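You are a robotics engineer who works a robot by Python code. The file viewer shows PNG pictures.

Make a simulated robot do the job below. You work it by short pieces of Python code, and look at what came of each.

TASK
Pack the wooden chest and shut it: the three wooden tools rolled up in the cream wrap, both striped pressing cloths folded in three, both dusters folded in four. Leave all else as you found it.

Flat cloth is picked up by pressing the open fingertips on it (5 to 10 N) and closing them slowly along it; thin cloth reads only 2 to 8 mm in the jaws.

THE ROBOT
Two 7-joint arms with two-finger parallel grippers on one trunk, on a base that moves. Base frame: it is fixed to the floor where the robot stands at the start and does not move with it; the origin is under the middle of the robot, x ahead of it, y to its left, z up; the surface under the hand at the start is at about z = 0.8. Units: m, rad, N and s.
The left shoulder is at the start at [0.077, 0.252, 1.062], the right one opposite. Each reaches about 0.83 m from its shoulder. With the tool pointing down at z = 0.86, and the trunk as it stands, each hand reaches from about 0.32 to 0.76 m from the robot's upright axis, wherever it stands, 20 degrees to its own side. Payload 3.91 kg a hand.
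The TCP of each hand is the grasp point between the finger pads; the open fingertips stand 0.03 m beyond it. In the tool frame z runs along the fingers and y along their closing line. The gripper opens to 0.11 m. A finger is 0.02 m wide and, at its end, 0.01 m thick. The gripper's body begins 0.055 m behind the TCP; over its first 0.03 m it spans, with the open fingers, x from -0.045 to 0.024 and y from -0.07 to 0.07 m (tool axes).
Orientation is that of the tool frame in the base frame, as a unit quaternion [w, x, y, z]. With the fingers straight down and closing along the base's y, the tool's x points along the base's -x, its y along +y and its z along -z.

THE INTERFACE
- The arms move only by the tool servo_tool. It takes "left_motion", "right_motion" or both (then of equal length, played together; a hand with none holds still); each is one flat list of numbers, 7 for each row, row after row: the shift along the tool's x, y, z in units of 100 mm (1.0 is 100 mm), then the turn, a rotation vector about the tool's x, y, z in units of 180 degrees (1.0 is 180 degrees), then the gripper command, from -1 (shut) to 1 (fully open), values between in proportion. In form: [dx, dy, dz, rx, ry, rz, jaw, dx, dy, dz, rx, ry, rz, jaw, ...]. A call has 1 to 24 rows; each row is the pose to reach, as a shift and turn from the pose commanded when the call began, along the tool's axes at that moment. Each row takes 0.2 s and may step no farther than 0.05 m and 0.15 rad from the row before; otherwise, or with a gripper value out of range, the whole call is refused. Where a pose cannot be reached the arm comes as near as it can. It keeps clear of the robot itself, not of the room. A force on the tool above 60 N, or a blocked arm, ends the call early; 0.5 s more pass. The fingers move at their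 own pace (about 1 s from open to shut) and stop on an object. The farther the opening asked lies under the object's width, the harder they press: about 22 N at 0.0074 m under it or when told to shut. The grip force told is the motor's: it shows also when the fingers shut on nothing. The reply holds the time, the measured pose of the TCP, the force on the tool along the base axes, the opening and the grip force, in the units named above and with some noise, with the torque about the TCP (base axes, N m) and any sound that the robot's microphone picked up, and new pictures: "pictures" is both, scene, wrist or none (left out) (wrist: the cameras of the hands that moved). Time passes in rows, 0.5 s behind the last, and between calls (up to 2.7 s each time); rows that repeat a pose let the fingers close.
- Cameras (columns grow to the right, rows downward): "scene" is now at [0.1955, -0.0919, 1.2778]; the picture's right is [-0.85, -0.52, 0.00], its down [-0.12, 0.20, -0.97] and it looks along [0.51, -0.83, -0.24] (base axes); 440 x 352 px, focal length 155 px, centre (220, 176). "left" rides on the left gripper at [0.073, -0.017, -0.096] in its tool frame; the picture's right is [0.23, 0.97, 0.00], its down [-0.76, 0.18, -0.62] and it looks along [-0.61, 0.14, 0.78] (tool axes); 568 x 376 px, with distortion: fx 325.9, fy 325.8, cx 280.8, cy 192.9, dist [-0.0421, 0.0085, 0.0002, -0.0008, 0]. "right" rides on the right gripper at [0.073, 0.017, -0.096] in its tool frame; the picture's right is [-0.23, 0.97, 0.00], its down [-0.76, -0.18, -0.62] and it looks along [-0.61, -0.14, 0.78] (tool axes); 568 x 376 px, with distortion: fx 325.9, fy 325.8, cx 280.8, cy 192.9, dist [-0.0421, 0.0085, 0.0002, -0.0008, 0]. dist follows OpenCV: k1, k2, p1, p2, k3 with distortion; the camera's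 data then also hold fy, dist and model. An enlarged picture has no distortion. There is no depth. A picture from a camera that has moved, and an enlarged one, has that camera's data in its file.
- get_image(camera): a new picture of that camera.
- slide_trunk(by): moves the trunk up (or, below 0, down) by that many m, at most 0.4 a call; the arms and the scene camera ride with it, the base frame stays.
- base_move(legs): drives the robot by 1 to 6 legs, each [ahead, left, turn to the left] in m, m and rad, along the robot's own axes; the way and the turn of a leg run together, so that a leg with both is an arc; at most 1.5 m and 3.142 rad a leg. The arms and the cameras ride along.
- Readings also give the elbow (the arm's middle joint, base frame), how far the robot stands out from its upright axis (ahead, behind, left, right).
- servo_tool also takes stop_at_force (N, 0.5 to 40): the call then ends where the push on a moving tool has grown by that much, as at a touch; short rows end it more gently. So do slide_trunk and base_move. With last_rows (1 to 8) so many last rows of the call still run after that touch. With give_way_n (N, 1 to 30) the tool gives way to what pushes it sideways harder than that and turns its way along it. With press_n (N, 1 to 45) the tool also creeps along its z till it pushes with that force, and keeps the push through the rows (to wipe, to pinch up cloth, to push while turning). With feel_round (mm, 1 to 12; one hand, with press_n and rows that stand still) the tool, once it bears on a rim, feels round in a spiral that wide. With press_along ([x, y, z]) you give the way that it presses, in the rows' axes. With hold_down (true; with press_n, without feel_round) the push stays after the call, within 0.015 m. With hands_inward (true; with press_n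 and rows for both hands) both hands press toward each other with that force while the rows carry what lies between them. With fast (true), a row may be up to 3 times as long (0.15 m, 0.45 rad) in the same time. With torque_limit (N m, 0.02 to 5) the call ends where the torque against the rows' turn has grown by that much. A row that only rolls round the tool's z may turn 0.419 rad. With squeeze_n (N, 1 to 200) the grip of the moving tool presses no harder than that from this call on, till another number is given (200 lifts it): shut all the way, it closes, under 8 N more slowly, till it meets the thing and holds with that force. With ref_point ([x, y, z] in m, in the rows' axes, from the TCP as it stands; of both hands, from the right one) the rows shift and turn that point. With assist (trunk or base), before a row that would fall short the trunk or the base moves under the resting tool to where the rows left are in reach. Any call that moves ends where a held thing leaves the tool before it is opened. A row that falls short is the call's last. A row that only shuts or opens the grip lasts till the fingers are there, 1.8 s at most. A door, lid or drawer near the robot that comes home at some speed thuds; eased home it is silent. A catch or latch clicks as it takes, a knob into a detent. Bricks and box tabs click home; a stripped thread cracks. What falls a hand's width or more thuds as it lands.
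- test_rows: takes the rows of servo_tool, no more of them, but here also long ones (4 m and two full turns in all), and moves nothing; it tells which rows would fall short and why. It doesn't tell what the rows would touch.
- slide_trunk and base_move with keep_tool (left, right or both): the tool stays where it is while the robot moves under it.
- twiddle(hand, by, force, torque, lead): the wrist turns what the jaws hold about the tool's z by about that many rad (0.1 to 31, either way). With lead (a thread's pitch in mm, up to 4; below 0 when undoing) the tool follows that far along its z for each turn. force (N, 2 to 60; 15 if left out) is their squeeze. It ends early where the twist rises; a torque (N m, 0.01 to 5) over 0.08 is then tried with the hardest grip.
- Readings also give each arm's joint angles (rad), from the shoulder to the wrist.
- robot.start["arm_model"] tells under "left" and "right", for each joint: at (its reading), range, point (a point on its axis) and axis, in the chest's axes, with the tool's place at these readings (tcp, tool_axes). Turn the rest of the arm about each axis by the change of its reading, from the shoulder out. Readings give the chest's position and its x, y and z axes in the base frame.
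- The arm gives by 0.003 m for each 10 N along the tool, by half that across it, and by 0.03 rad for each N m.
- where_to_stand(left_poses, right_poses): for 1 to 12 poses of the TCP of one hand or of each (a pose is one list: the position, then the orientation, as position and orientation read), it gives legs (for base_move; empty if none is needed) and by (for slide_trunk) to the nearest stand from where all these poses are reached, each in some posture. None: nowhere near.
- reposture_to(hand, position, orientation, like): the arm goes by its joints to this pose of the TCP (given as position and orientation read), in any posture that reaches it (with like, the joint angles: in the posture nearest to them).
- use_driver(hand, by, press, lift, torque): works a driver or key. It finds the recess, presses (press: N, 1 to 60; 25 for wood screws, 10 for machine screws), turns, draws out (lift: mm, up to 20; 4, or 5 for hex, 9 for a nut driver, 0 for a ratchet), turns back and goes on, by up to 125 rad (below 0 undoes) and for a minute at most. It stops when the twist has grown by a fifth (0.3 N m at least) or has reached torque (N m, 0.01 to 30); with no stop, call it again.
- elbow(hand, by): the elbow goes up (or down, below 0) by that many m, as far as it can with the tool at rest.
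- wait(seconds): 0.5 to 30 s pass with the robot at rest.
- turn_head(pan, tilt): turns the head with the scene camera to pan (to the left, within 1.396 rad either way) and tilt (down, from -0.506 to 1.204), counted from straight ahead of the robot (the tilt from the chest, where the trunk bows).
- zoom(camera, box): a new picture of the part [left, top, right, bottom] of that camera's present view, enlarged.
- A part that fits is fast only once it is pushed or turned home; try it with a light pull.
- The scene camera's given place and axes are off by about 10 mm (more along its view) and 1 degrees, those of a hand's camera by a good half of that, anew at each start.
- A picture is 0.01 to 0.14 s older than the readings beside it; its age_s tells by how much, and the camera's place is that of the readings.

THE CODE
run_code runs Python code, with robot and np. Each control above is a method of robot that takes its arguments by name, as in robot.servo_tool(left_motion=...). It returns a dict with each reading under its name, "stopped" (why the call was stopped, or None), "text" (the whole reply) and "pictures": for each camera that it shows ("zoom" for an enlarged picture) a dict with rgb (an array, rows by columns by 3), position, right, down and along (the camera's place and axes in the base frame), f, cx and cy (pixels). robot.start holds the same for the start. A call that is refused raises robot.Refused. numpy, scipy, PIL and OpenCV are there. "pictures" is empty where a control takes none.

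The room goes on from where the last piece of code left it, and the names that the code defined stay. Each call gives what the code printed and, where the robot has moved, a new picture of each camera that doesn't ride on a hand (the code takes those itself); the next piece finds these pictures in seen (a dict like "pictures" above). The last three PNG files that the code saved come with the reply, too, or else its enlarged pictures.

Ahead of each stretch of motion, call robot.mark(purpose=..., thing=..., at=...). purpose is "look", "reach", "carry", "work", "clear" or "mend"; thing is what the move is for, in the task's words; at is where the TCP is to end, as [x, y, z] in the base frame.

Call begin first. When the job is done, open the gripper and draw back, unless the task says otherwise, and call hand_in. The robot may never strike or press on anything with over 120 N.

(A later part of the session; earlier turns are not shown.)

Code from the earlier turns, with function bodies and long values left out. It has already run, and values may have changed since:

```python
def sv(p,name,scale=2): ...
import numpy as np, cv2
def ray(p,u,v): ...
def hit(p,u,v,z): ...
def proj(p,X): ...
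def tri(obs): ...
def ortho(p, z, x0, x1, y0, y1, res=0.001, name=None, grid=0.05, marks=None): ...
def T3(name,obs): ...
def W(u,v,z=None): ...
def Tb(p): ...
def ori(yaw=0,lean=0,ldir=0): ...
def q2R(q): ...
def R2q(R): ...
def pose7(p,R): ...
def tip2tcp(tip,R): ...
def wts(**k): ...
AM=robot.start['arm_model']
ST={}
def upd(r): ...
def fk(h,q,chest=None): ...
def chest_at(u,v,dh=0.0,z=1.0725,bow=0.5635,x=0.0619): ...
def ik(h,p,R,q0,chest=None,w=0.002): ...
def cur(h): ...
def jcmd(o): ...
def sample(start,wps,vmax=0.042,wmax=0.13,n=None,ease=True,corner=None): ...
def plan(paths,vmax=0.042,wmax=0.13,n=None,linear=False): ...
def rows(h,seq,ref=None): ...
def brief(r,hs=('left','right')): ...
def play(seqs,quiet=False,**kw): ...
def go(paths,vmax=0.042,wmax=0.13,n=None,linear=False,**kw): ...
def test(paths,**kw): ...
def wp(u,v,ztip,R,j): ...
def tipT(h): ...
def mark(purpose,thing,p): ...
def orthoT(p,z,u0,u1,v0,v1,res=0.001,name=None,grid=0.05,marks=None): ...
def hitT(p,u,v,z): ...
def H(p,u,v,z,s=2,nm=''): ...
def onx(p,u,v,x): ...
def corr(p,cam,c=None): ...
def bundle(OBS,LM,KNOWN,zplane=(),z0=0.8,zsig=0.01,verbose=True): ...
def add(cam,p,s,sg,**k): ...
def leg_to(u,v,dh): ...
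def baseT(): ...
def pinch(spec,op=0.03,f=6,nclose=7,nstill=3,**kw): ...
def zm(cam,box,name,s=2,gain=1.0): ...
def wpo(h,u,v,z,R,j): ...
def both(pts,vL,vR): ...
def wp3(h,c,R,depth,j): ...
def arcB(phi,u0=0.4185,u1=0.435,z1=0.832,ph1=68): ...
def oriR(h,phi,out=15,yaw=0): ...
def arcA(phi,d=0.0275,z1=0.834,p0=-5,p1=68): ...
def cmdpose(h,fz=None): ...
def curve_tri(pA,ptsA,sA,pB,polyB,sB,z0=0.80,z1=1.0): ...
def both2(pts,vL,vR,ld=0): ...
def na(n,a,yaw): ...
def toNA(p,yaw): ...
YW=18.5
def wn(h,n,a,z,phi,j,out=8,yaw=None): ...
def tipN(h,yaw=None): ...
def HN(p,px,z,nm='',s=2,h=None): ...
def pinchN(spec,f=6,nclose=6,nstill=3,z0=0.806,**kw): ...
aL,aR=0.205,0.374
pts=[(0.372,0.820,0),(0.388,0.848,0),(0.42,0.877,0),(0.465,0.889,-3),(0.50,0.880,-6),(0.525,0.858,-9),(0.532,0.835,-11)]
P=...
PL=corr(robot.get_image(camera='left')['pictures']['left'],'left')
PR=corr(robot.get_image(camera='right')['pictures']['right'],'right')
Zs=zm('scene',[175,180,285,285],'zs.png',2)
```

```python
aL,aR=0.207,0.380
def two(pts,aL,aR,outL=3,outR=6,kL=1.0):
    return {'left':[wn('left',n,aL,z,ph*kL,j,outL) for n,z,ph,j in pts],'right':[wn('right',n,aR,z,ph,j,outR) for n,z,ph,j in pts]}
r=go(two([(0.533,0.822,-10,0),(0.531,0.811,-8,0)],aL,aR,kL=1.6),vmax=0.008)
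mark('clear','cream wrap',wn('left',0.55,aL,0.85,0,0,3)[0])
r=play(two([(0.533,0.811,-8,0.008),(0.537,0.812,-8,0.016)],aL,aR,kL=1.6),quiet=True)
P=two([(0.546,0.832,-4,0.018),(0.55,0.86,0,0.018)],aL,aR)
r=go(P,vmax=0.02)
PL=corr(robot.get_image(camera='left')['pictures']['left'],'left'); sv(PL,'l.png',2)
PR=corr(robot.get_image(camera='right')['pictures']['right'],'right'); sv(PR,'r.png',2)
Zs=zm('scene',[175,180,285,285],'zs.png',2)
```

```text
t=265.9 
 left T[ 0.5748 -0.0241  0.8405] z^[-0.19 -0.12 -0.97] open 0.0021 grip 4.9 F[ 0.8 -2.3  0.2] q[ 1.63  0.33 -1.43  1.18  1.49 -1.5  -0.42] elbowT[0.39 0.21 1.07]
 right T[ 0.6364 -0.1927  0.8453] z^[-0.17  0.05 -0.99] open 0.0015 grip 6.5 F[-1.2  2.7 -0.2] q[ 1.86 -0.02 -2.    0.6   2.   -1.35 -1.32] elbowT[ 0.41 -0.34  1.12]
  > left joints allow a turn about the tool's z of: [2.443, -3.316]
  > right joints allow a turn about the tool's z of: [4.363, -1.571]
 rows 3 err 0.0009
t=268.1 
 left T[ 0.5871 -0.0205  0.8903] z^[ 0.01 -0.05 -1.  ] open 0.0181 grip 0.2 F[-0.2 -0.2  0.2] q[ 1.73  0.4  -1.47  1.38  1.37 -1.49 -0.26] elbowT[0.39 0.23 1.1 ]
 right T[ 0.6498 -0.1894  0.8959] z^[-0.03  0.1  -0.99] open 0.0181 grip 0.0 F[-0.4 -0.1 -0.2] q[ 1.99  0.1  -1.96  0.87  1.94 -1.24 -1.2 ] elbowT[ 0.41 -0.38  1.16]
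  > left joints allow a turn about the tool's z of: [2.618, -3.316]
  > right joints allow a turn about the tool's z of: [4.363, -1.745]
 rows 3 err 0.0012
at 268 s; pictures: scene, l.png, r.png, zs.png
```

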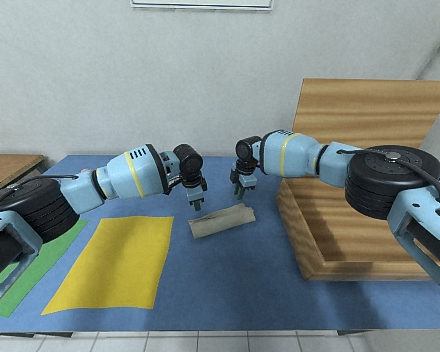

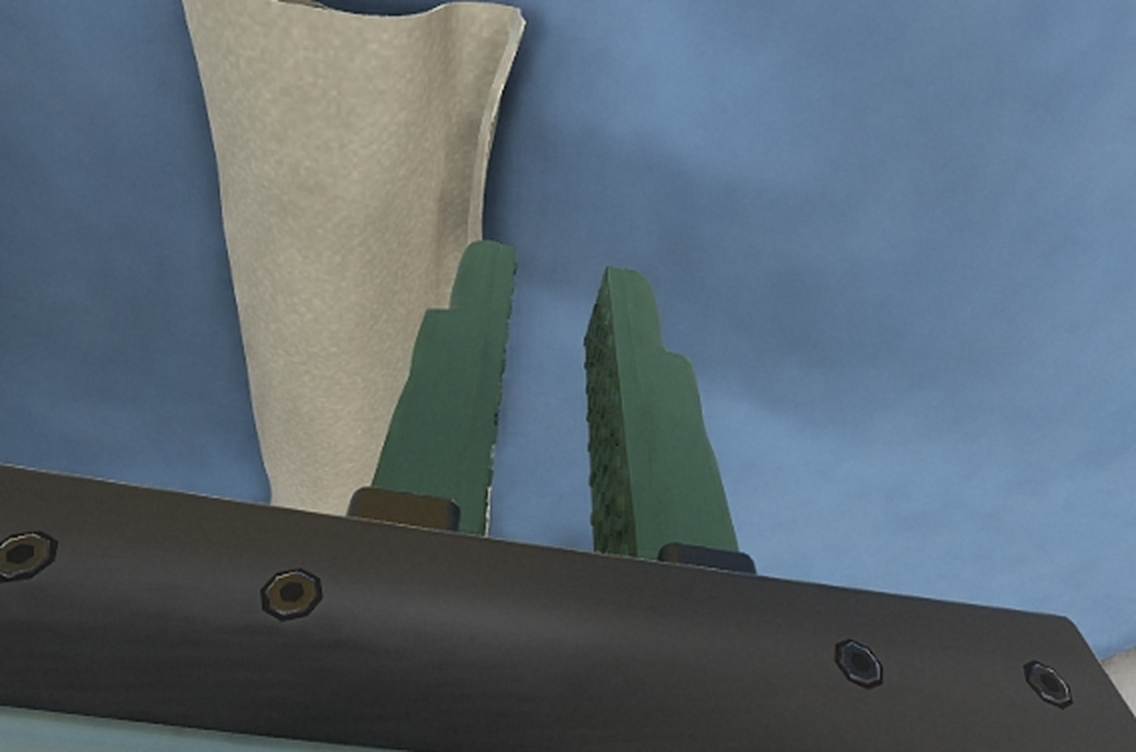

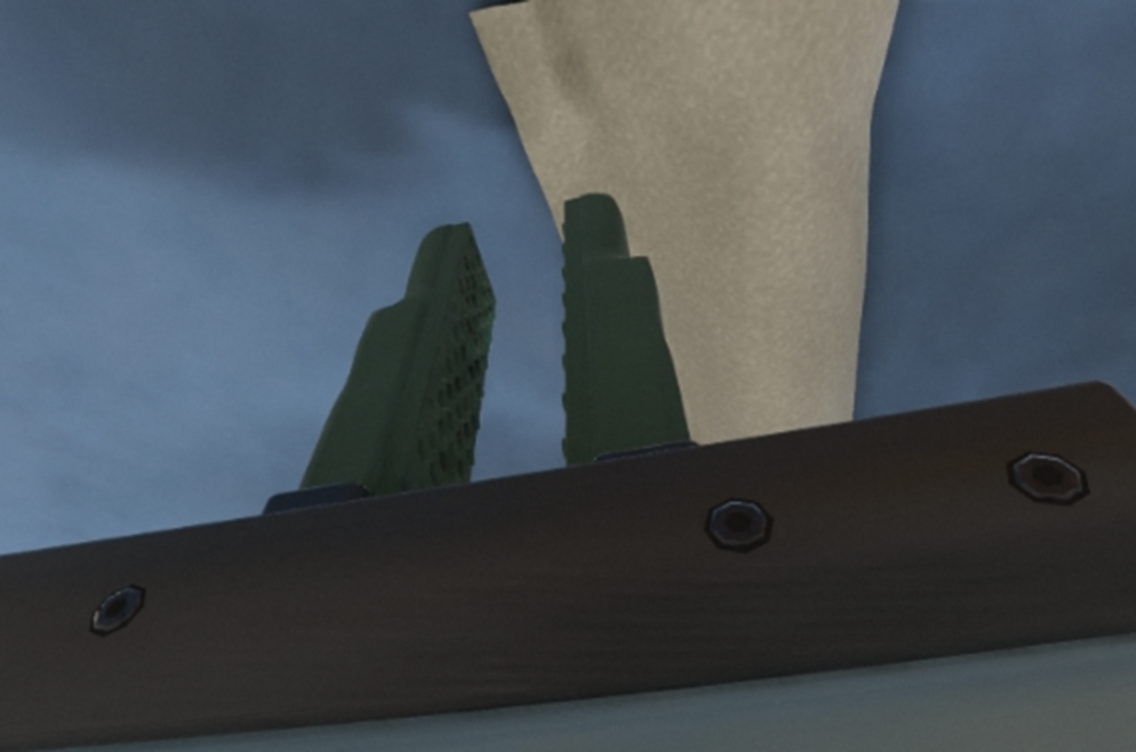

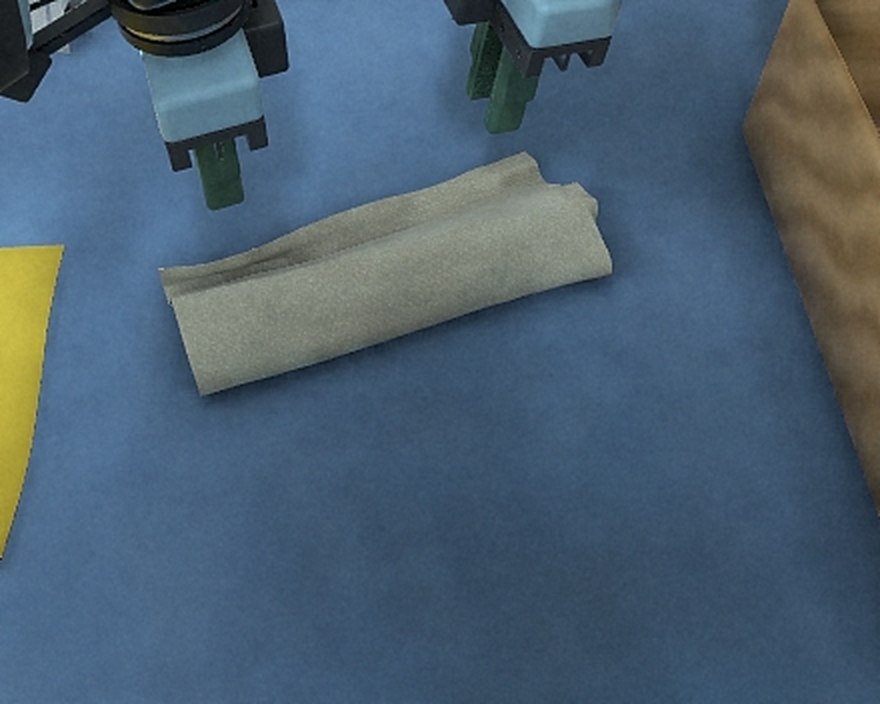

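```python
for nm,px,z in [('tail L',(162,269),0.806),('tail',(245,252),0.806),('tail',(350,209),0.802),('tail R',(527,153),0.802),('crest',(200,290),0.826),('crest',(350,250),0.83),('crest',(520,190),0.828),('near',(400,335),0.808),('end R',(597,205),0.815)]: HN(Zs,px,z,nm)
Zs2=zm('scene',[180,192,262,245],'zs.png',2.5,1.2)
Zc=zm('scene',[270,160,440,296],'zc.png',2.5,1.1)
ZL=zm('left',[40,0,340,200],'zl.png',2)
```

```text
tail L [0.539 0.168]
tail [0.536  0.2164]
tail [0.5497 0.2852]
tail R [0.5576 0.408 ]
crest [0.5061 0.186 ]
crest [0.5036 0.2713]
crest [0.5147 0.381 ]
near [0.4575 0.2861]
end R [0.4992 0.4266]
at 268 s; pictures: zs.png, zc.png, zl.png
```

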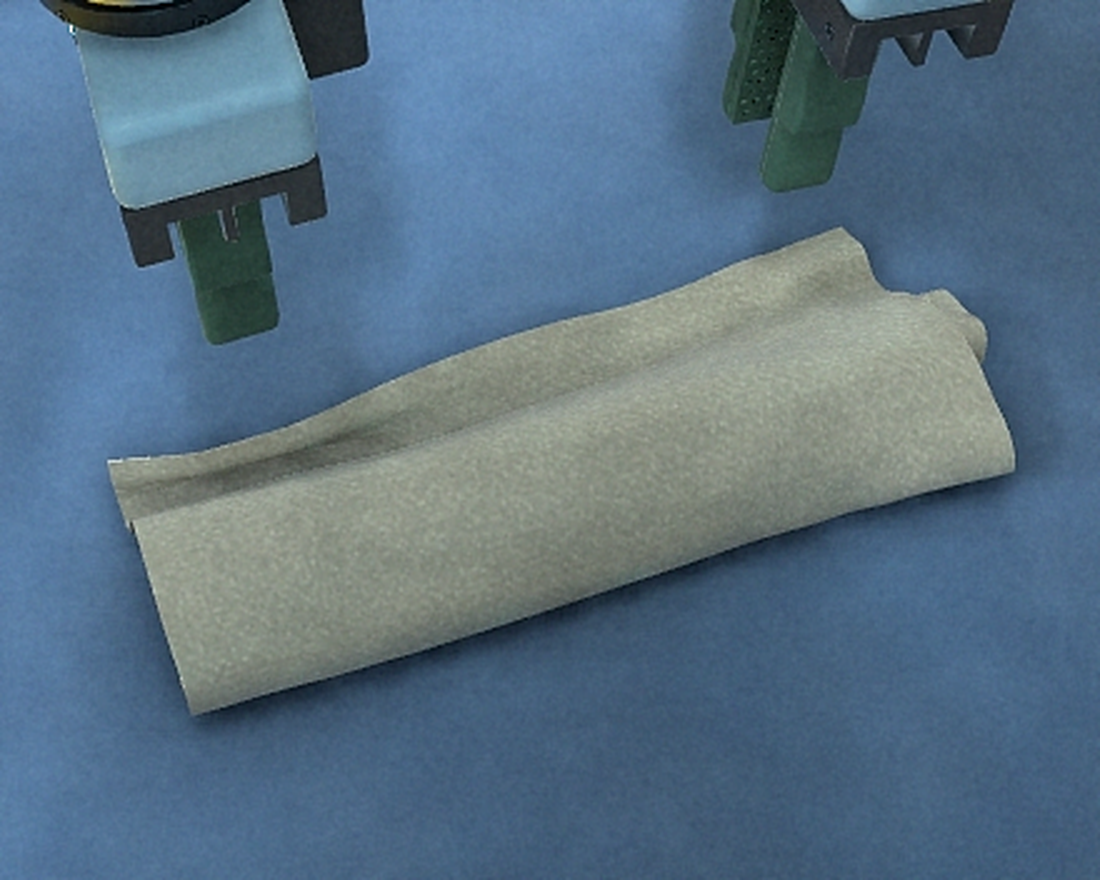

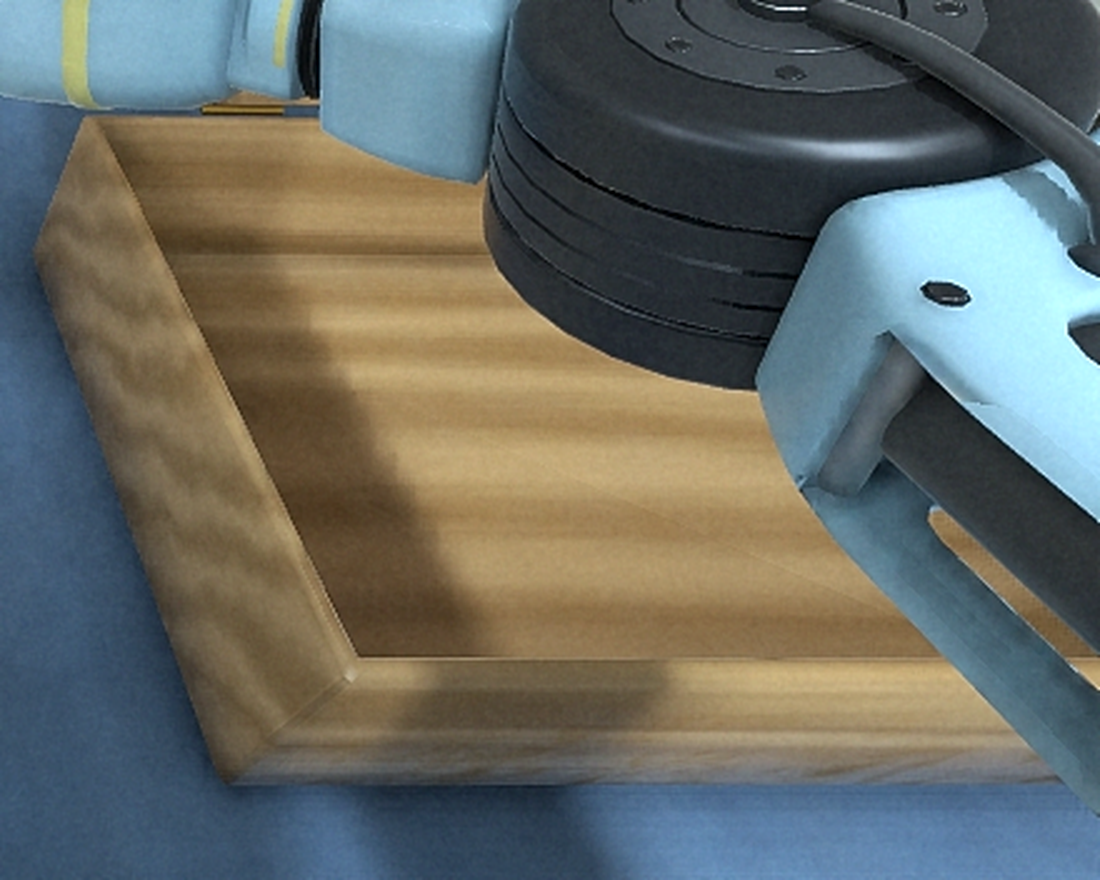

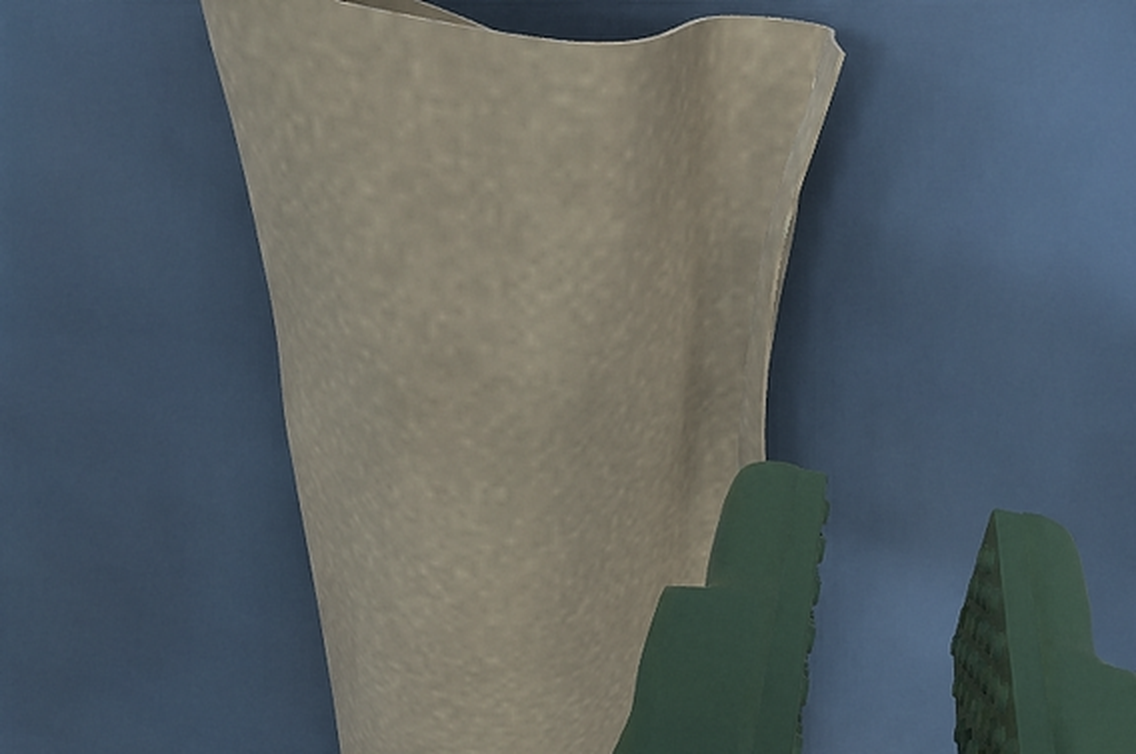

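```python
for nm,px,z in [('front-left bottom',(230,783),0.8),('back-left bottom',(35,260),0.8),('front bottom',(1040,785),0.8),('rim FL outer',(345,680),0.935),('rim FL inner',(358,657),0.935),('rim front inner',(1000,657),0.935),('rim BL outer',(85,117),0.935),('floor back',(400,253),0.812)]: H(Zc,px[0],px[1],z,2.5,nm)
q0=np.array(ST['right_joint angles']); print(np.round(AM['right']['range'],2))
for yaw0,yaw1 in [(108.5,180),(-71.5,0)]:
    q=q0.copy(); print('yaw',yaw0)
    g=na(0.487,0.30,YW)
    if yaw0<0:
        for y in np.linspace(108.5,-71.5,8): q,e=ik('right',wp(g[0],g[1],0.87,ori(y),0)[0],ori(y),q)
    for k,(u,v,z,l) in zip([0,0.1,0.5,1,1,1],[(g[0],g[1],0.81,0),(g[0],g[1],1.0,0),(0.53,-0.5,1.0,0),(0.53,-0.77,1.0,10),(0.53,-0.79,0.85,28),(0.53,-0.76,0.82,0)]):
        R=ori(yaw0+k*(yaw1-yaw0),l,90)
        for _ in range(3): q,e=ik('right',wp(u,v,z,R,0)[0],R,q)
        print(q.round(2),round(e,4),Tb(fk('right',q)[2][3]).round(2),Tb(fk('right',q)[2][5]).round(2))
print(Tb(fk('right',q0)[2][1]),Tb(fk('left',np.array(ST['left_joint angles']))[2][1]), ST['chest position'])
```

```text
front-left bottom [ 0.3697 -0.3678  0.8   ]
back-left bottom [ 0.6784 -0.3573  0.8   ]
front bottom [ 0.3751 -0.7456  0.8   ]
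rim FL outer [ 0.3671 -0.3578  0.935 ]
rim FL inner [ 0.3751 -0.3666  0.935 ]
rim front inner [ 0.3795 -0.6114  0.935 ]
rim BL outer [ 0.6763 -0.3528  0.935 ]
floor back [ 0.6807 -0.6049  0.812 ]
[[-1.15  2.97]
 [-0.4   2.57]
 [-2.57  2.57]
 [ 0.03  2.51]
 [-2.86  2.86]
 [-2.01  2.01]
 [-3.    3.  ]]
yaw 108.5
[ 2.    0.05 -2.08  1.24  1.77 -1.1  -0.76] 0.0 [ 0.41 -0.37  1.16] [ 0.56 -0.13  1.03]
[ 2.29  0.13 -1.9   1.34  1.95 -1.38 -0.9 ] 0.0 [ 0.4  -0.39  1.27] [ 0.56 -0.13  1.22]
[ 2.4   1.04 -2.    1.69  1.77 -1.49 -1.91] 0.0 [ 0.26 -0.65  1.24] [ 0.53 -0.5   1.22]
[ 2.57  1.19 -2.31  1.29  1.57 -1.43 -3.  ] 0.0306 [ 0.21 -0.68  1.24] [ 0.52 -0.7   1.21]
[ 2.21  1.06 -2.41  1.21  1.39 -1.1  -2.87] 0.0 [ 0.26 -0.66  1.19] [ 0.53 -0.69  1.04]
[ 1.92  1.19 -1.94  1.18  1.57 -1.13 -3.  ] 0.0421 [ 0.23 -0.68  1.15] [ 0.51 -0.72  1.04]
yaw -71.5
[ 2.19 -0.11 -2.45  1.24  2.2  -0.86  2.25] 0.0 [ 0.41 -0.32  1.22] [ 0.56 -0.13  1.03]
[ 2.51  0.01 -2.25  1.34  2.32 -1.15  2.09] 0.0 [ 0.38 -0.36  1.33] [ 0.56 -0.13  1.22]
[ 2.73  0.88 -2.51  1.69  2.01 -1.23  1.14] 0.0 [ 0.26 -0.62  1.31] [ 0.53 -0.5   1.22]
[ 2.65  1.06 -2.56  1.12  1.85 -1.36 -0.11] 0.0 [ 0.23 -0.66  1.26] [ 0.53 -0.73  1.22]
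[ 2.28  1.01 -2.56  1.21  1.48 -1.04  0.28] 0.0 [ 0.27 -0.65  1.21] [ 0.53 -0.69  1.04]
[ 2.03  1.05 -2.25  0.87  2.03 -1.12 -0.29] 0.0 [ 0.27 -0.65  1.16] [ 0.53 -0.76  1.04]
[ 0.07992102 -0.37712002  1.171622  ] [0.07996816 0.12689621 1.171622  ] [0.0382, -0.1341, 1.1795]
at 268 s; pictures: none, as the robot has not moved
```

```python
g=na(0.487,0.30,YW); print(g)
Rg=ori(-71.5)
t=tipT('right')
PRr=[wp(t[0]-0.02,t[1]+0.005,0.885,ori(60),0.03),wp(0.60,-0.165,0.895,ori(0),0.05),wpo('right',g[0]+0.005,g[1]-0.005,0.875,ori(-55),0.068),wpo('right',g[0],g[1],0.85,Rg,0.072)]
PLl=[wp(0.55,0.08,0.91,ori(-70),0.02),wp(0.47,0.17,0.95,ori(-60,10,180),0.02),wp(0.42,0.21,0.97,ori(-50,15,180),0.02),wp(0.41,0.22,0.975,ori(-48,15,180),0.02)]
mark('reach','rolled cream wrap',PRr[-1][0])
test({'left':PLl,'right':PRr},wmax=0.14)
```

```text
(np.float64(0.5570250170069467), np.float64(-0.1299697288925799))
N 23 every row is in reach
at 268 s; pictures: scene
```

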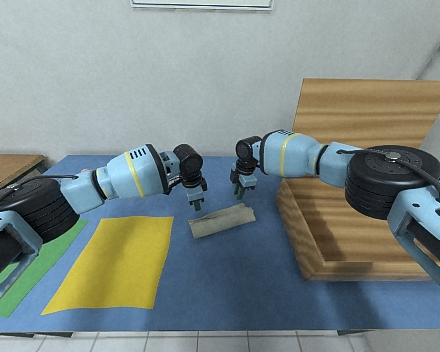

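```python
r=go({'left':PLl,'right':PRr},wmax=0.14)
PR=corr(robot.get_image(camera='right')['pictures']['right'],'right'); sv(PR,'r.png',2)
Zk=zm('scene',[70,145,200,205],'zk.png',3)
PL=corr(robot.get_image(camera='left')['pictures']['left'],'left'); sv(PL,'l.png',2)
```

```text
t=273.4 
 left T[0.4028 0.22   1.0039] z^[ 0.26  0.   -0.97] open 0.0192 grip 0.0 F[ 0.5 -1.1 -0.7] q[ 1.77  1.44 -1.3   2.4   1.39 -1.48  0.12] elbowT[0.15 0.45 1.17]
 right T[ 0.5641 -0.1297  0.8848] z^[-0.  0. -1.] open 0.0718 grip 0.2 F[-0.4 -0.1  0.5] q[ 2.15  0.02 -2.19  1.26  1.98 -1.06  2.32] elbowT[ 0.41 -0.36  1.21]
  > left joints allow a turn about the tool's z of: [3.142, -2.793]
  > right joints allow a turn about the tool's z of: [0.698, -5.236]
 rows 23 err 0.0005
at 273 s; pictures: scene, r.png, zk.png, l.png
```

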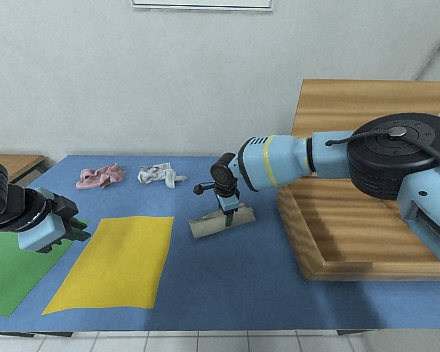

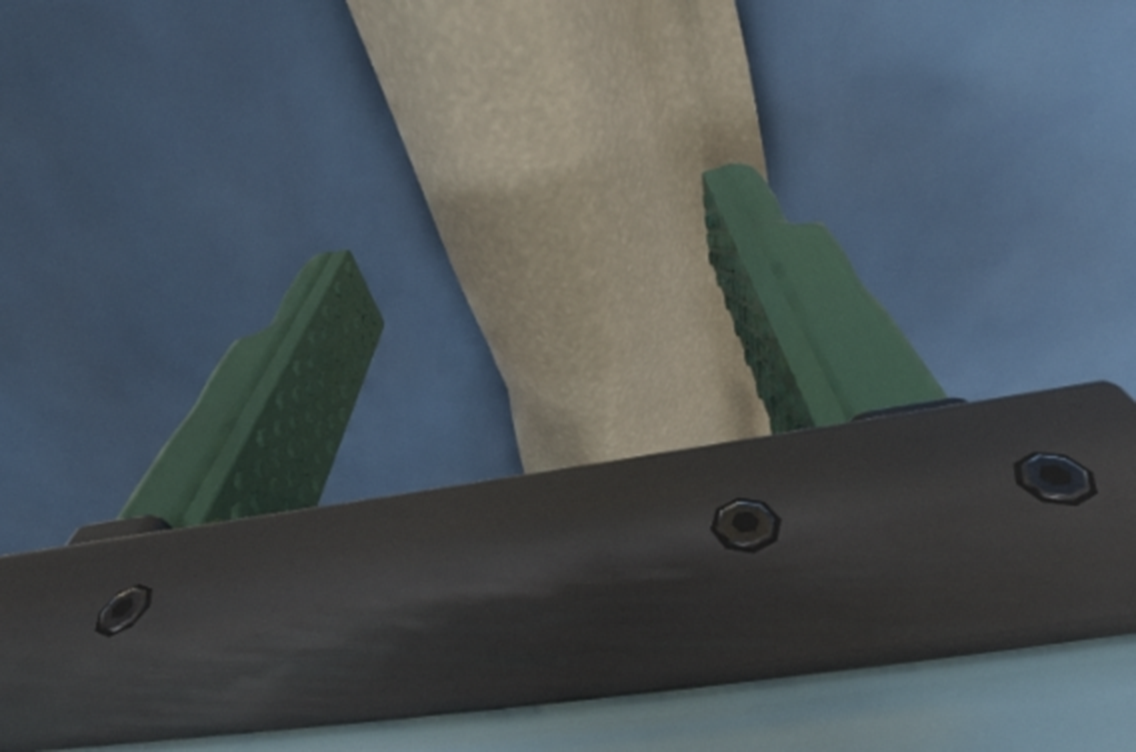

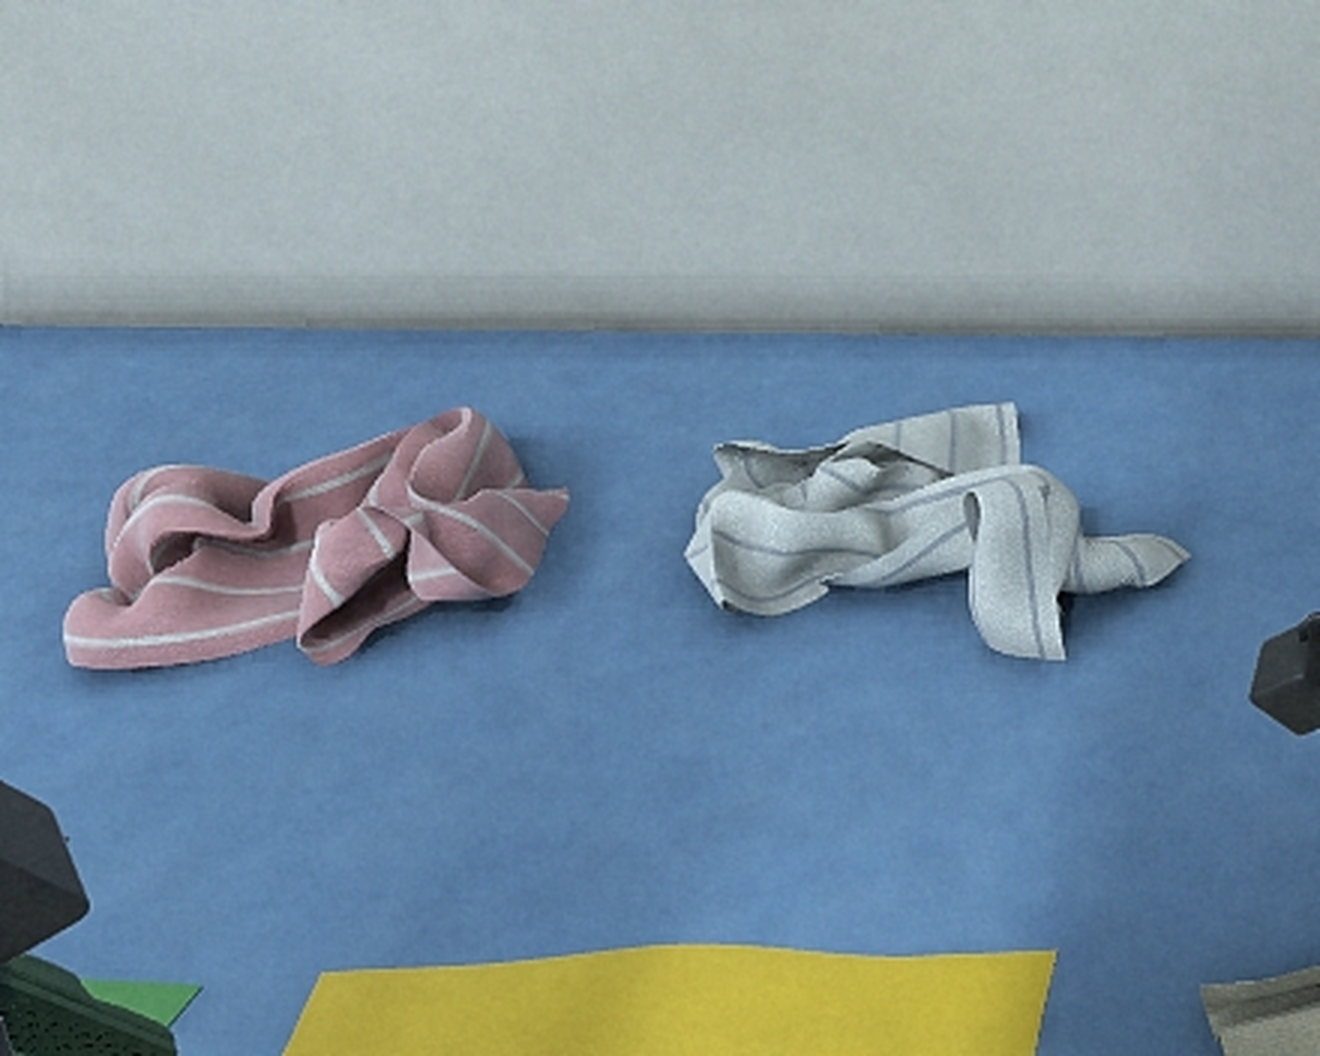

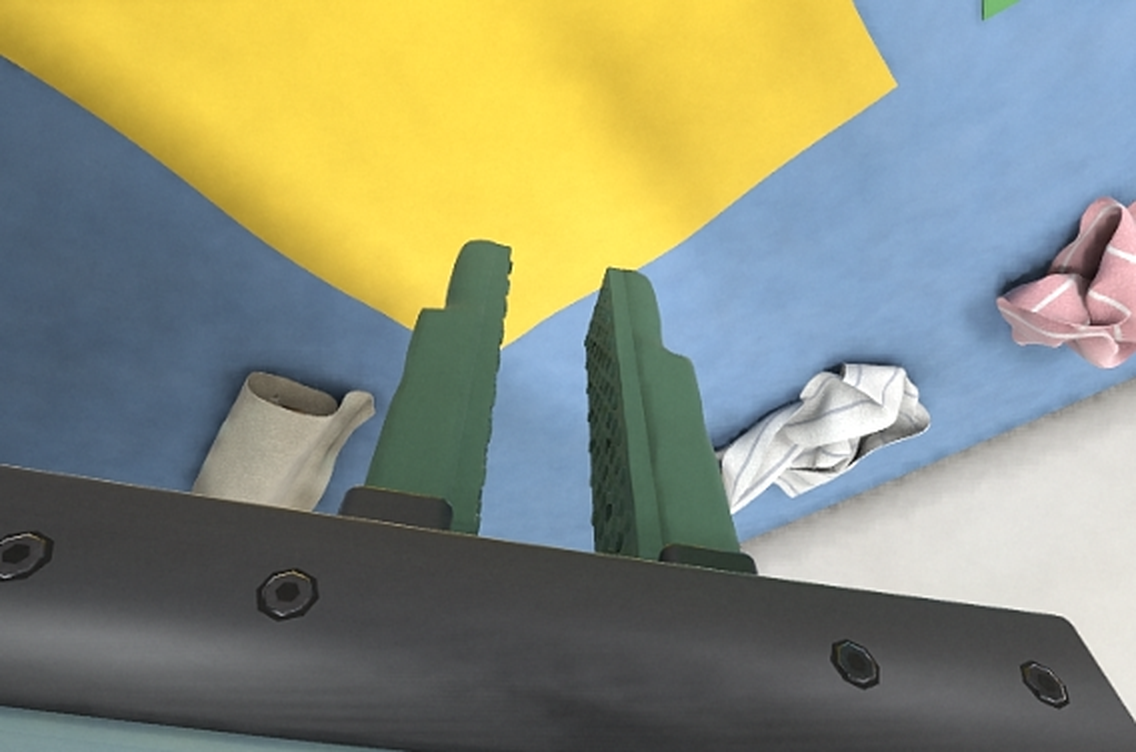

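```python
for nm,px,z in [('near',(350,10),0.813),('near',(440,235),0.813),('near',(505,385),0.813),('tail',(738,10),0.807),('tail',(765,165),0.807)]: HN(PR,px,z,nm)
print(toNA(tipT('right'),YW))
ZL=zm('left',[95,170,195,260],'zl.png',2,1.3)
orthoT(Zk,0.815,0.68,1.0,0.0,0.68,res=0.0006,name='o.png');
```

```text
near [0.4632 0.2536]
near [0.4646 0.3099]
near [0.4674 0.3642]
tail [0.5485 0.274 ]
tail [0.553  0.3123]
[0.49364841 0.30196252]
at 273 s; pictures: zl.png, o.png
```

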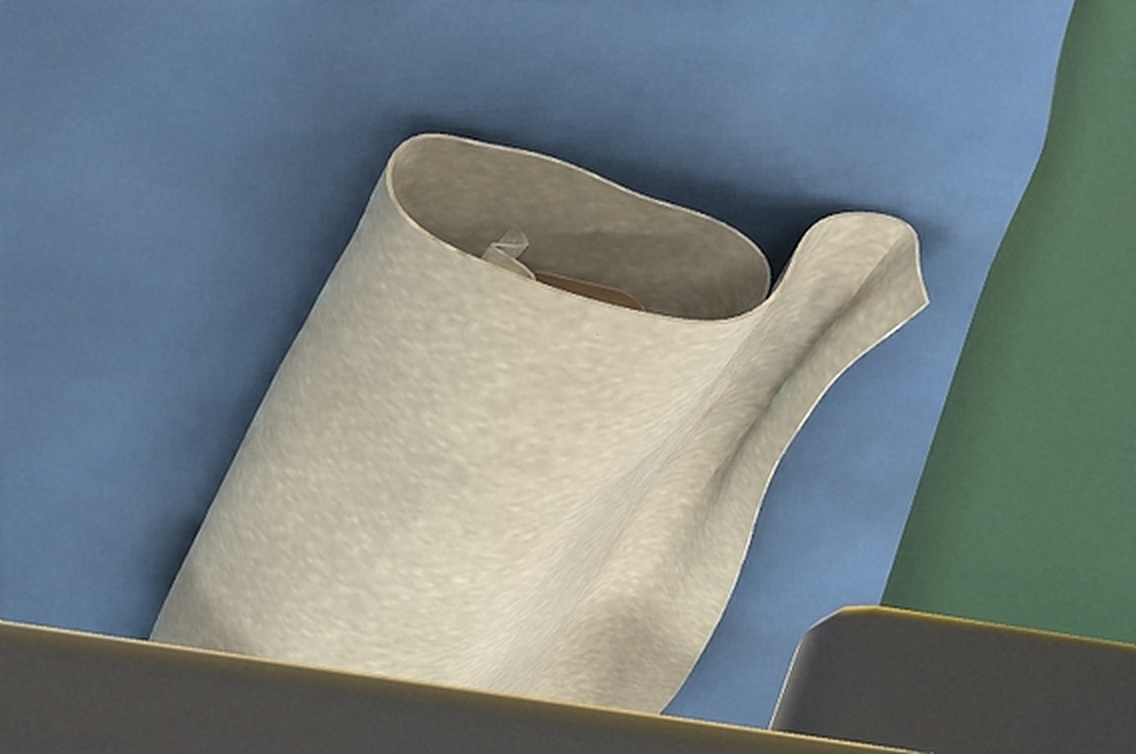

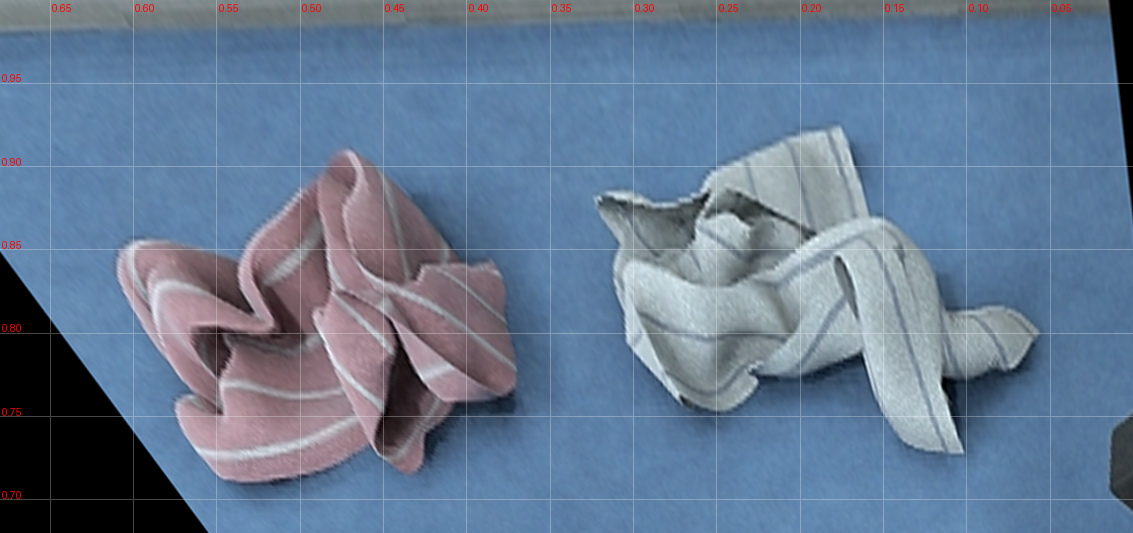

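```python
g=na(0.4865,0.30,YW)
r=go({'right':[wpo('right',g[0],g[1],0.822,Rg,0.072)]},vmax=0.02,quiet=True)
r=go({'right':[wpo('right',g[0],g[1],0.8048,Rg,0.072)]},vmax=0.006,stop_at_force=3)
z=tipN('right')[2]; print(z)
if not r.get('stopped'):
    r=play({'right':[wpo('right',g[0],g[1],z,Rg,0.0)]*3},squeeze_n=6)
PR=corr(robot.get_image(camera='right')['pictures']['right'],'right'); sv(PR,'r.png',2)
ZL=zm('left',[85,160,205,265],'zl.png',2,1.3)
Zs=zm('scene',[180,192,262,245],'zs.png',2.5,1.2)
```

```text
t=275.4 
 right T[ 0.5628 -0.1298  0.8397] z^[ 0. -0. -1.] open 0.0718 grip 0.1 F[ 0.5 -0.3  0. ] q[ 2.04  0.01 -2.18  1.22  1.87 -1.04  2.35] elbowT[ 0.41 -0.36  1.18]
  > right joints allow a turn about the tool's z of: [0.698, -5.236]
 rows 3 err 0.0009
0.8047
t=276.5 
 right T[ 0.5638 -0.1301  0.8397] z^[-0.  0. -1.] open 0.0568 grip 0.1 F[-0.   0.1  0.2] q[ 2.04  0.01 -2.17  1.2   1.88 -1.04  2.34] elbowT[ 0.41 -0.36  1.18]
  > right joints allow a turn about the tool's z of: [0.698, -5.236]
 rows 3 err 0.0003
at 277 s; pictures: scene, r.png, zl.png, zs.png
```

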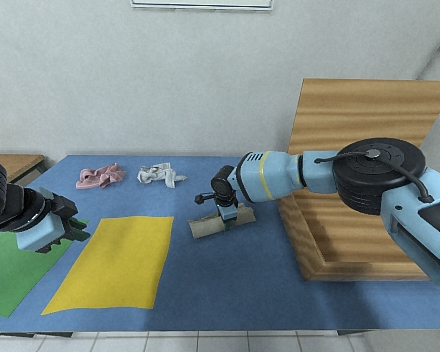

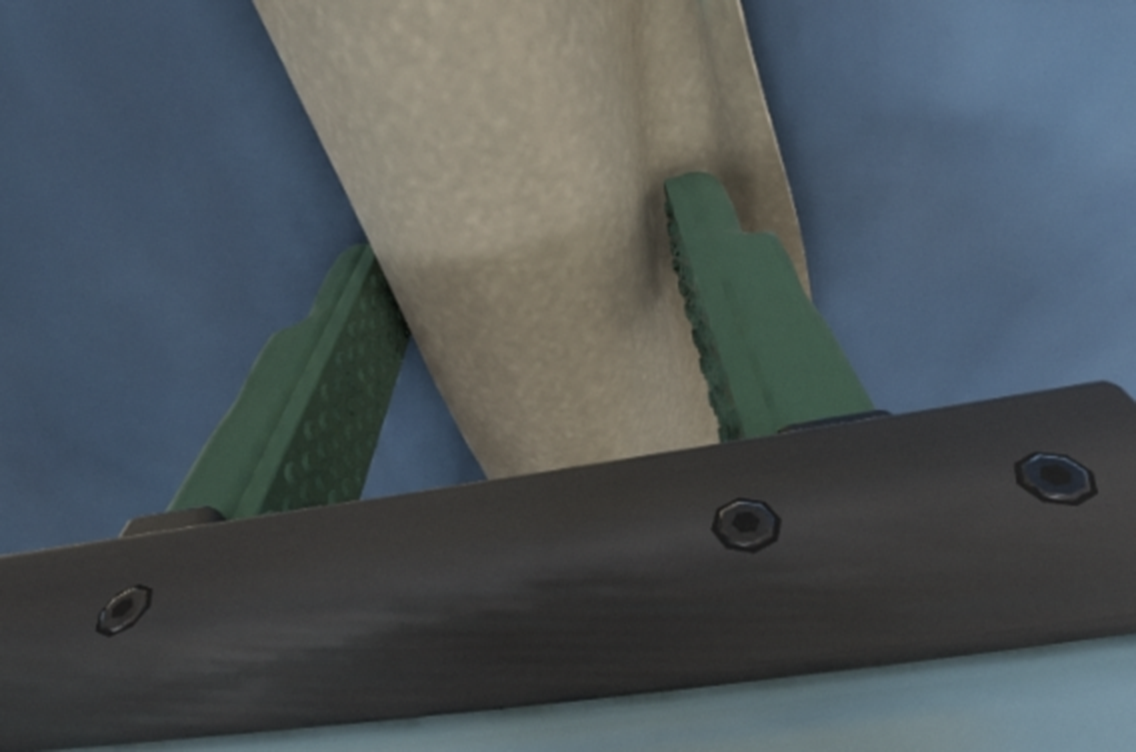

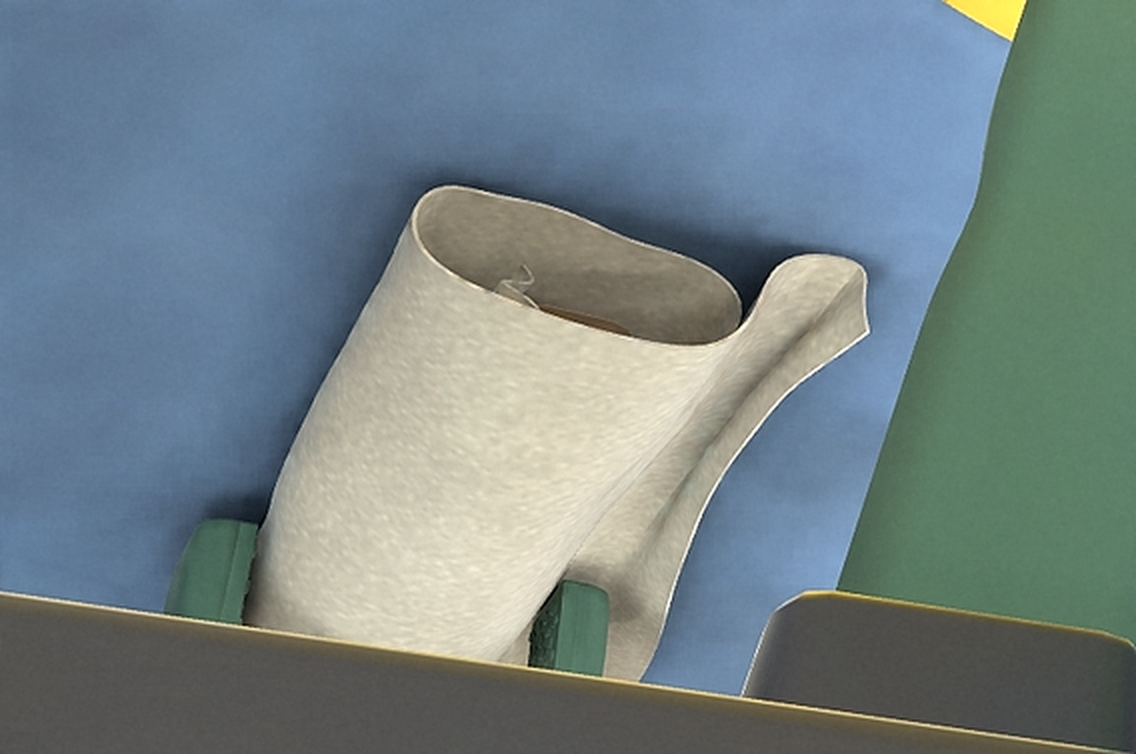

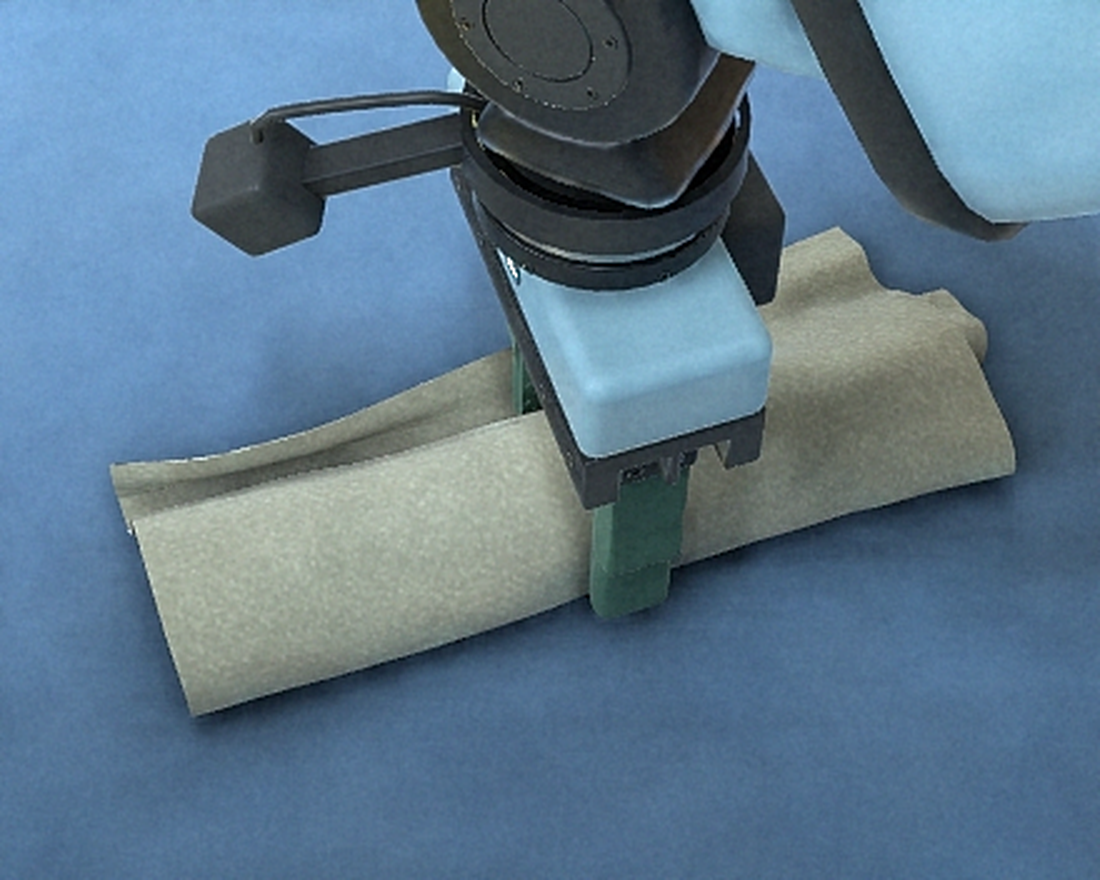

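```python
r=upd(robot.wait(seconds=0.6)); brief(r,['right'])
PR=corr(robot.get_image(camera='right')['pictures']['right'],'right'); sv(PR,'r.png',2)
ZL=zm('left',[85,160,205,265],'zl.png',2,1.3)
```

```text
t=277.2 
 right T[ 0.5635 -0.13    0.8397] z^[-0. -0. -1.] open 0.0481 grip 0.1 F[-0.1 -0.   0. ] q[ 2.04  0.01 -2.17  1.2   1.88 -1.04  2.34] elbowT[ 0.41 -0.36  1.18]
at 278 s; pictures: scene, r.png, zl.png
```

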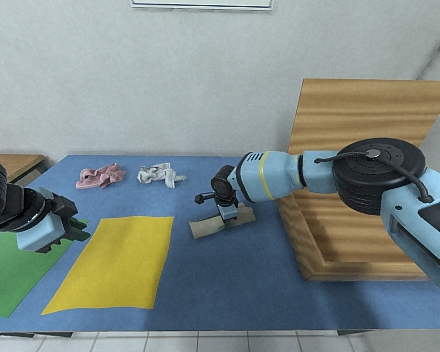

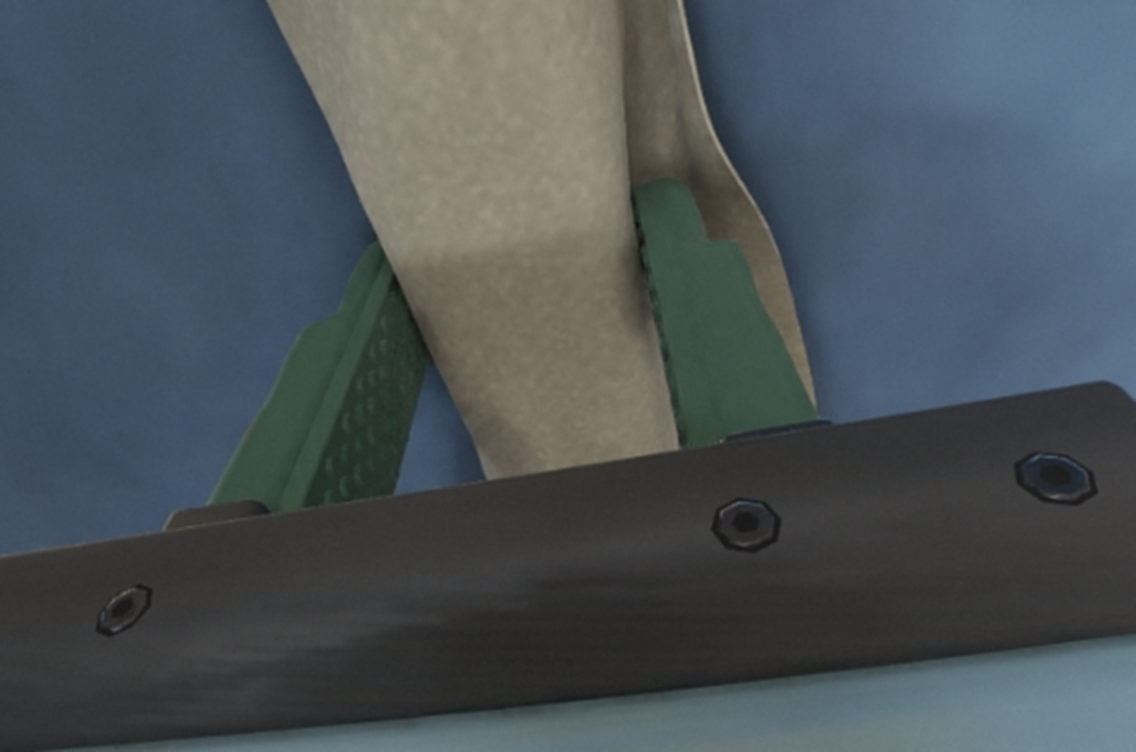

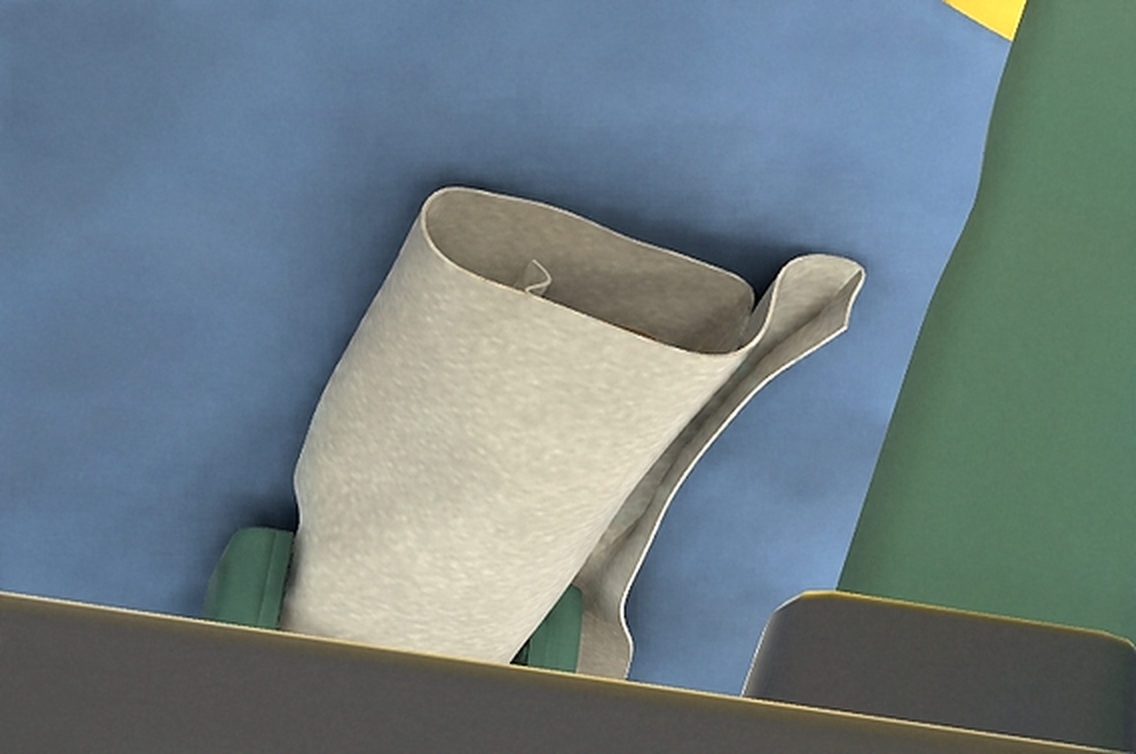

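```python
mark('carry','rolled cream wrap',tip2tcp(W(0.53,-0.76,0.817),ori(0)))
r=go({'right':[wpo('right',g[0],g[1],0.812,Rg,0),wpo('right',g[0],g[1],0.86,Rg,0)]},vmax=0.012)
PR=corr(robot.get_image(camera='right')['pictures']['right'],'right'); sv(PR,'r.png',2)
ZL=zm('left',[65,160,225,280],'zl.png',2,1.3)
Zs=zm('scene',[178,180,270,245],'zs.png',2.5,1.2)
```

```text
t=278.9 
 right T[ 0.5637 -0.13    0.8954] z^[-0.  0. -1.] open 0.0448 grip 4.3 F[ 0.1  0.5 -1.2] q[ 2.15  0.04 -2.13  1.28  1.93 -1.11  2.34] elbowT[ 0.41 -0.37  1.21]
  > right joints allow a turn about the tool's z of: [0.698, -5.411]
 rows 5 err 0.0005
at 279 s; pictures: scene, r.png, zl.png, zs.png
```

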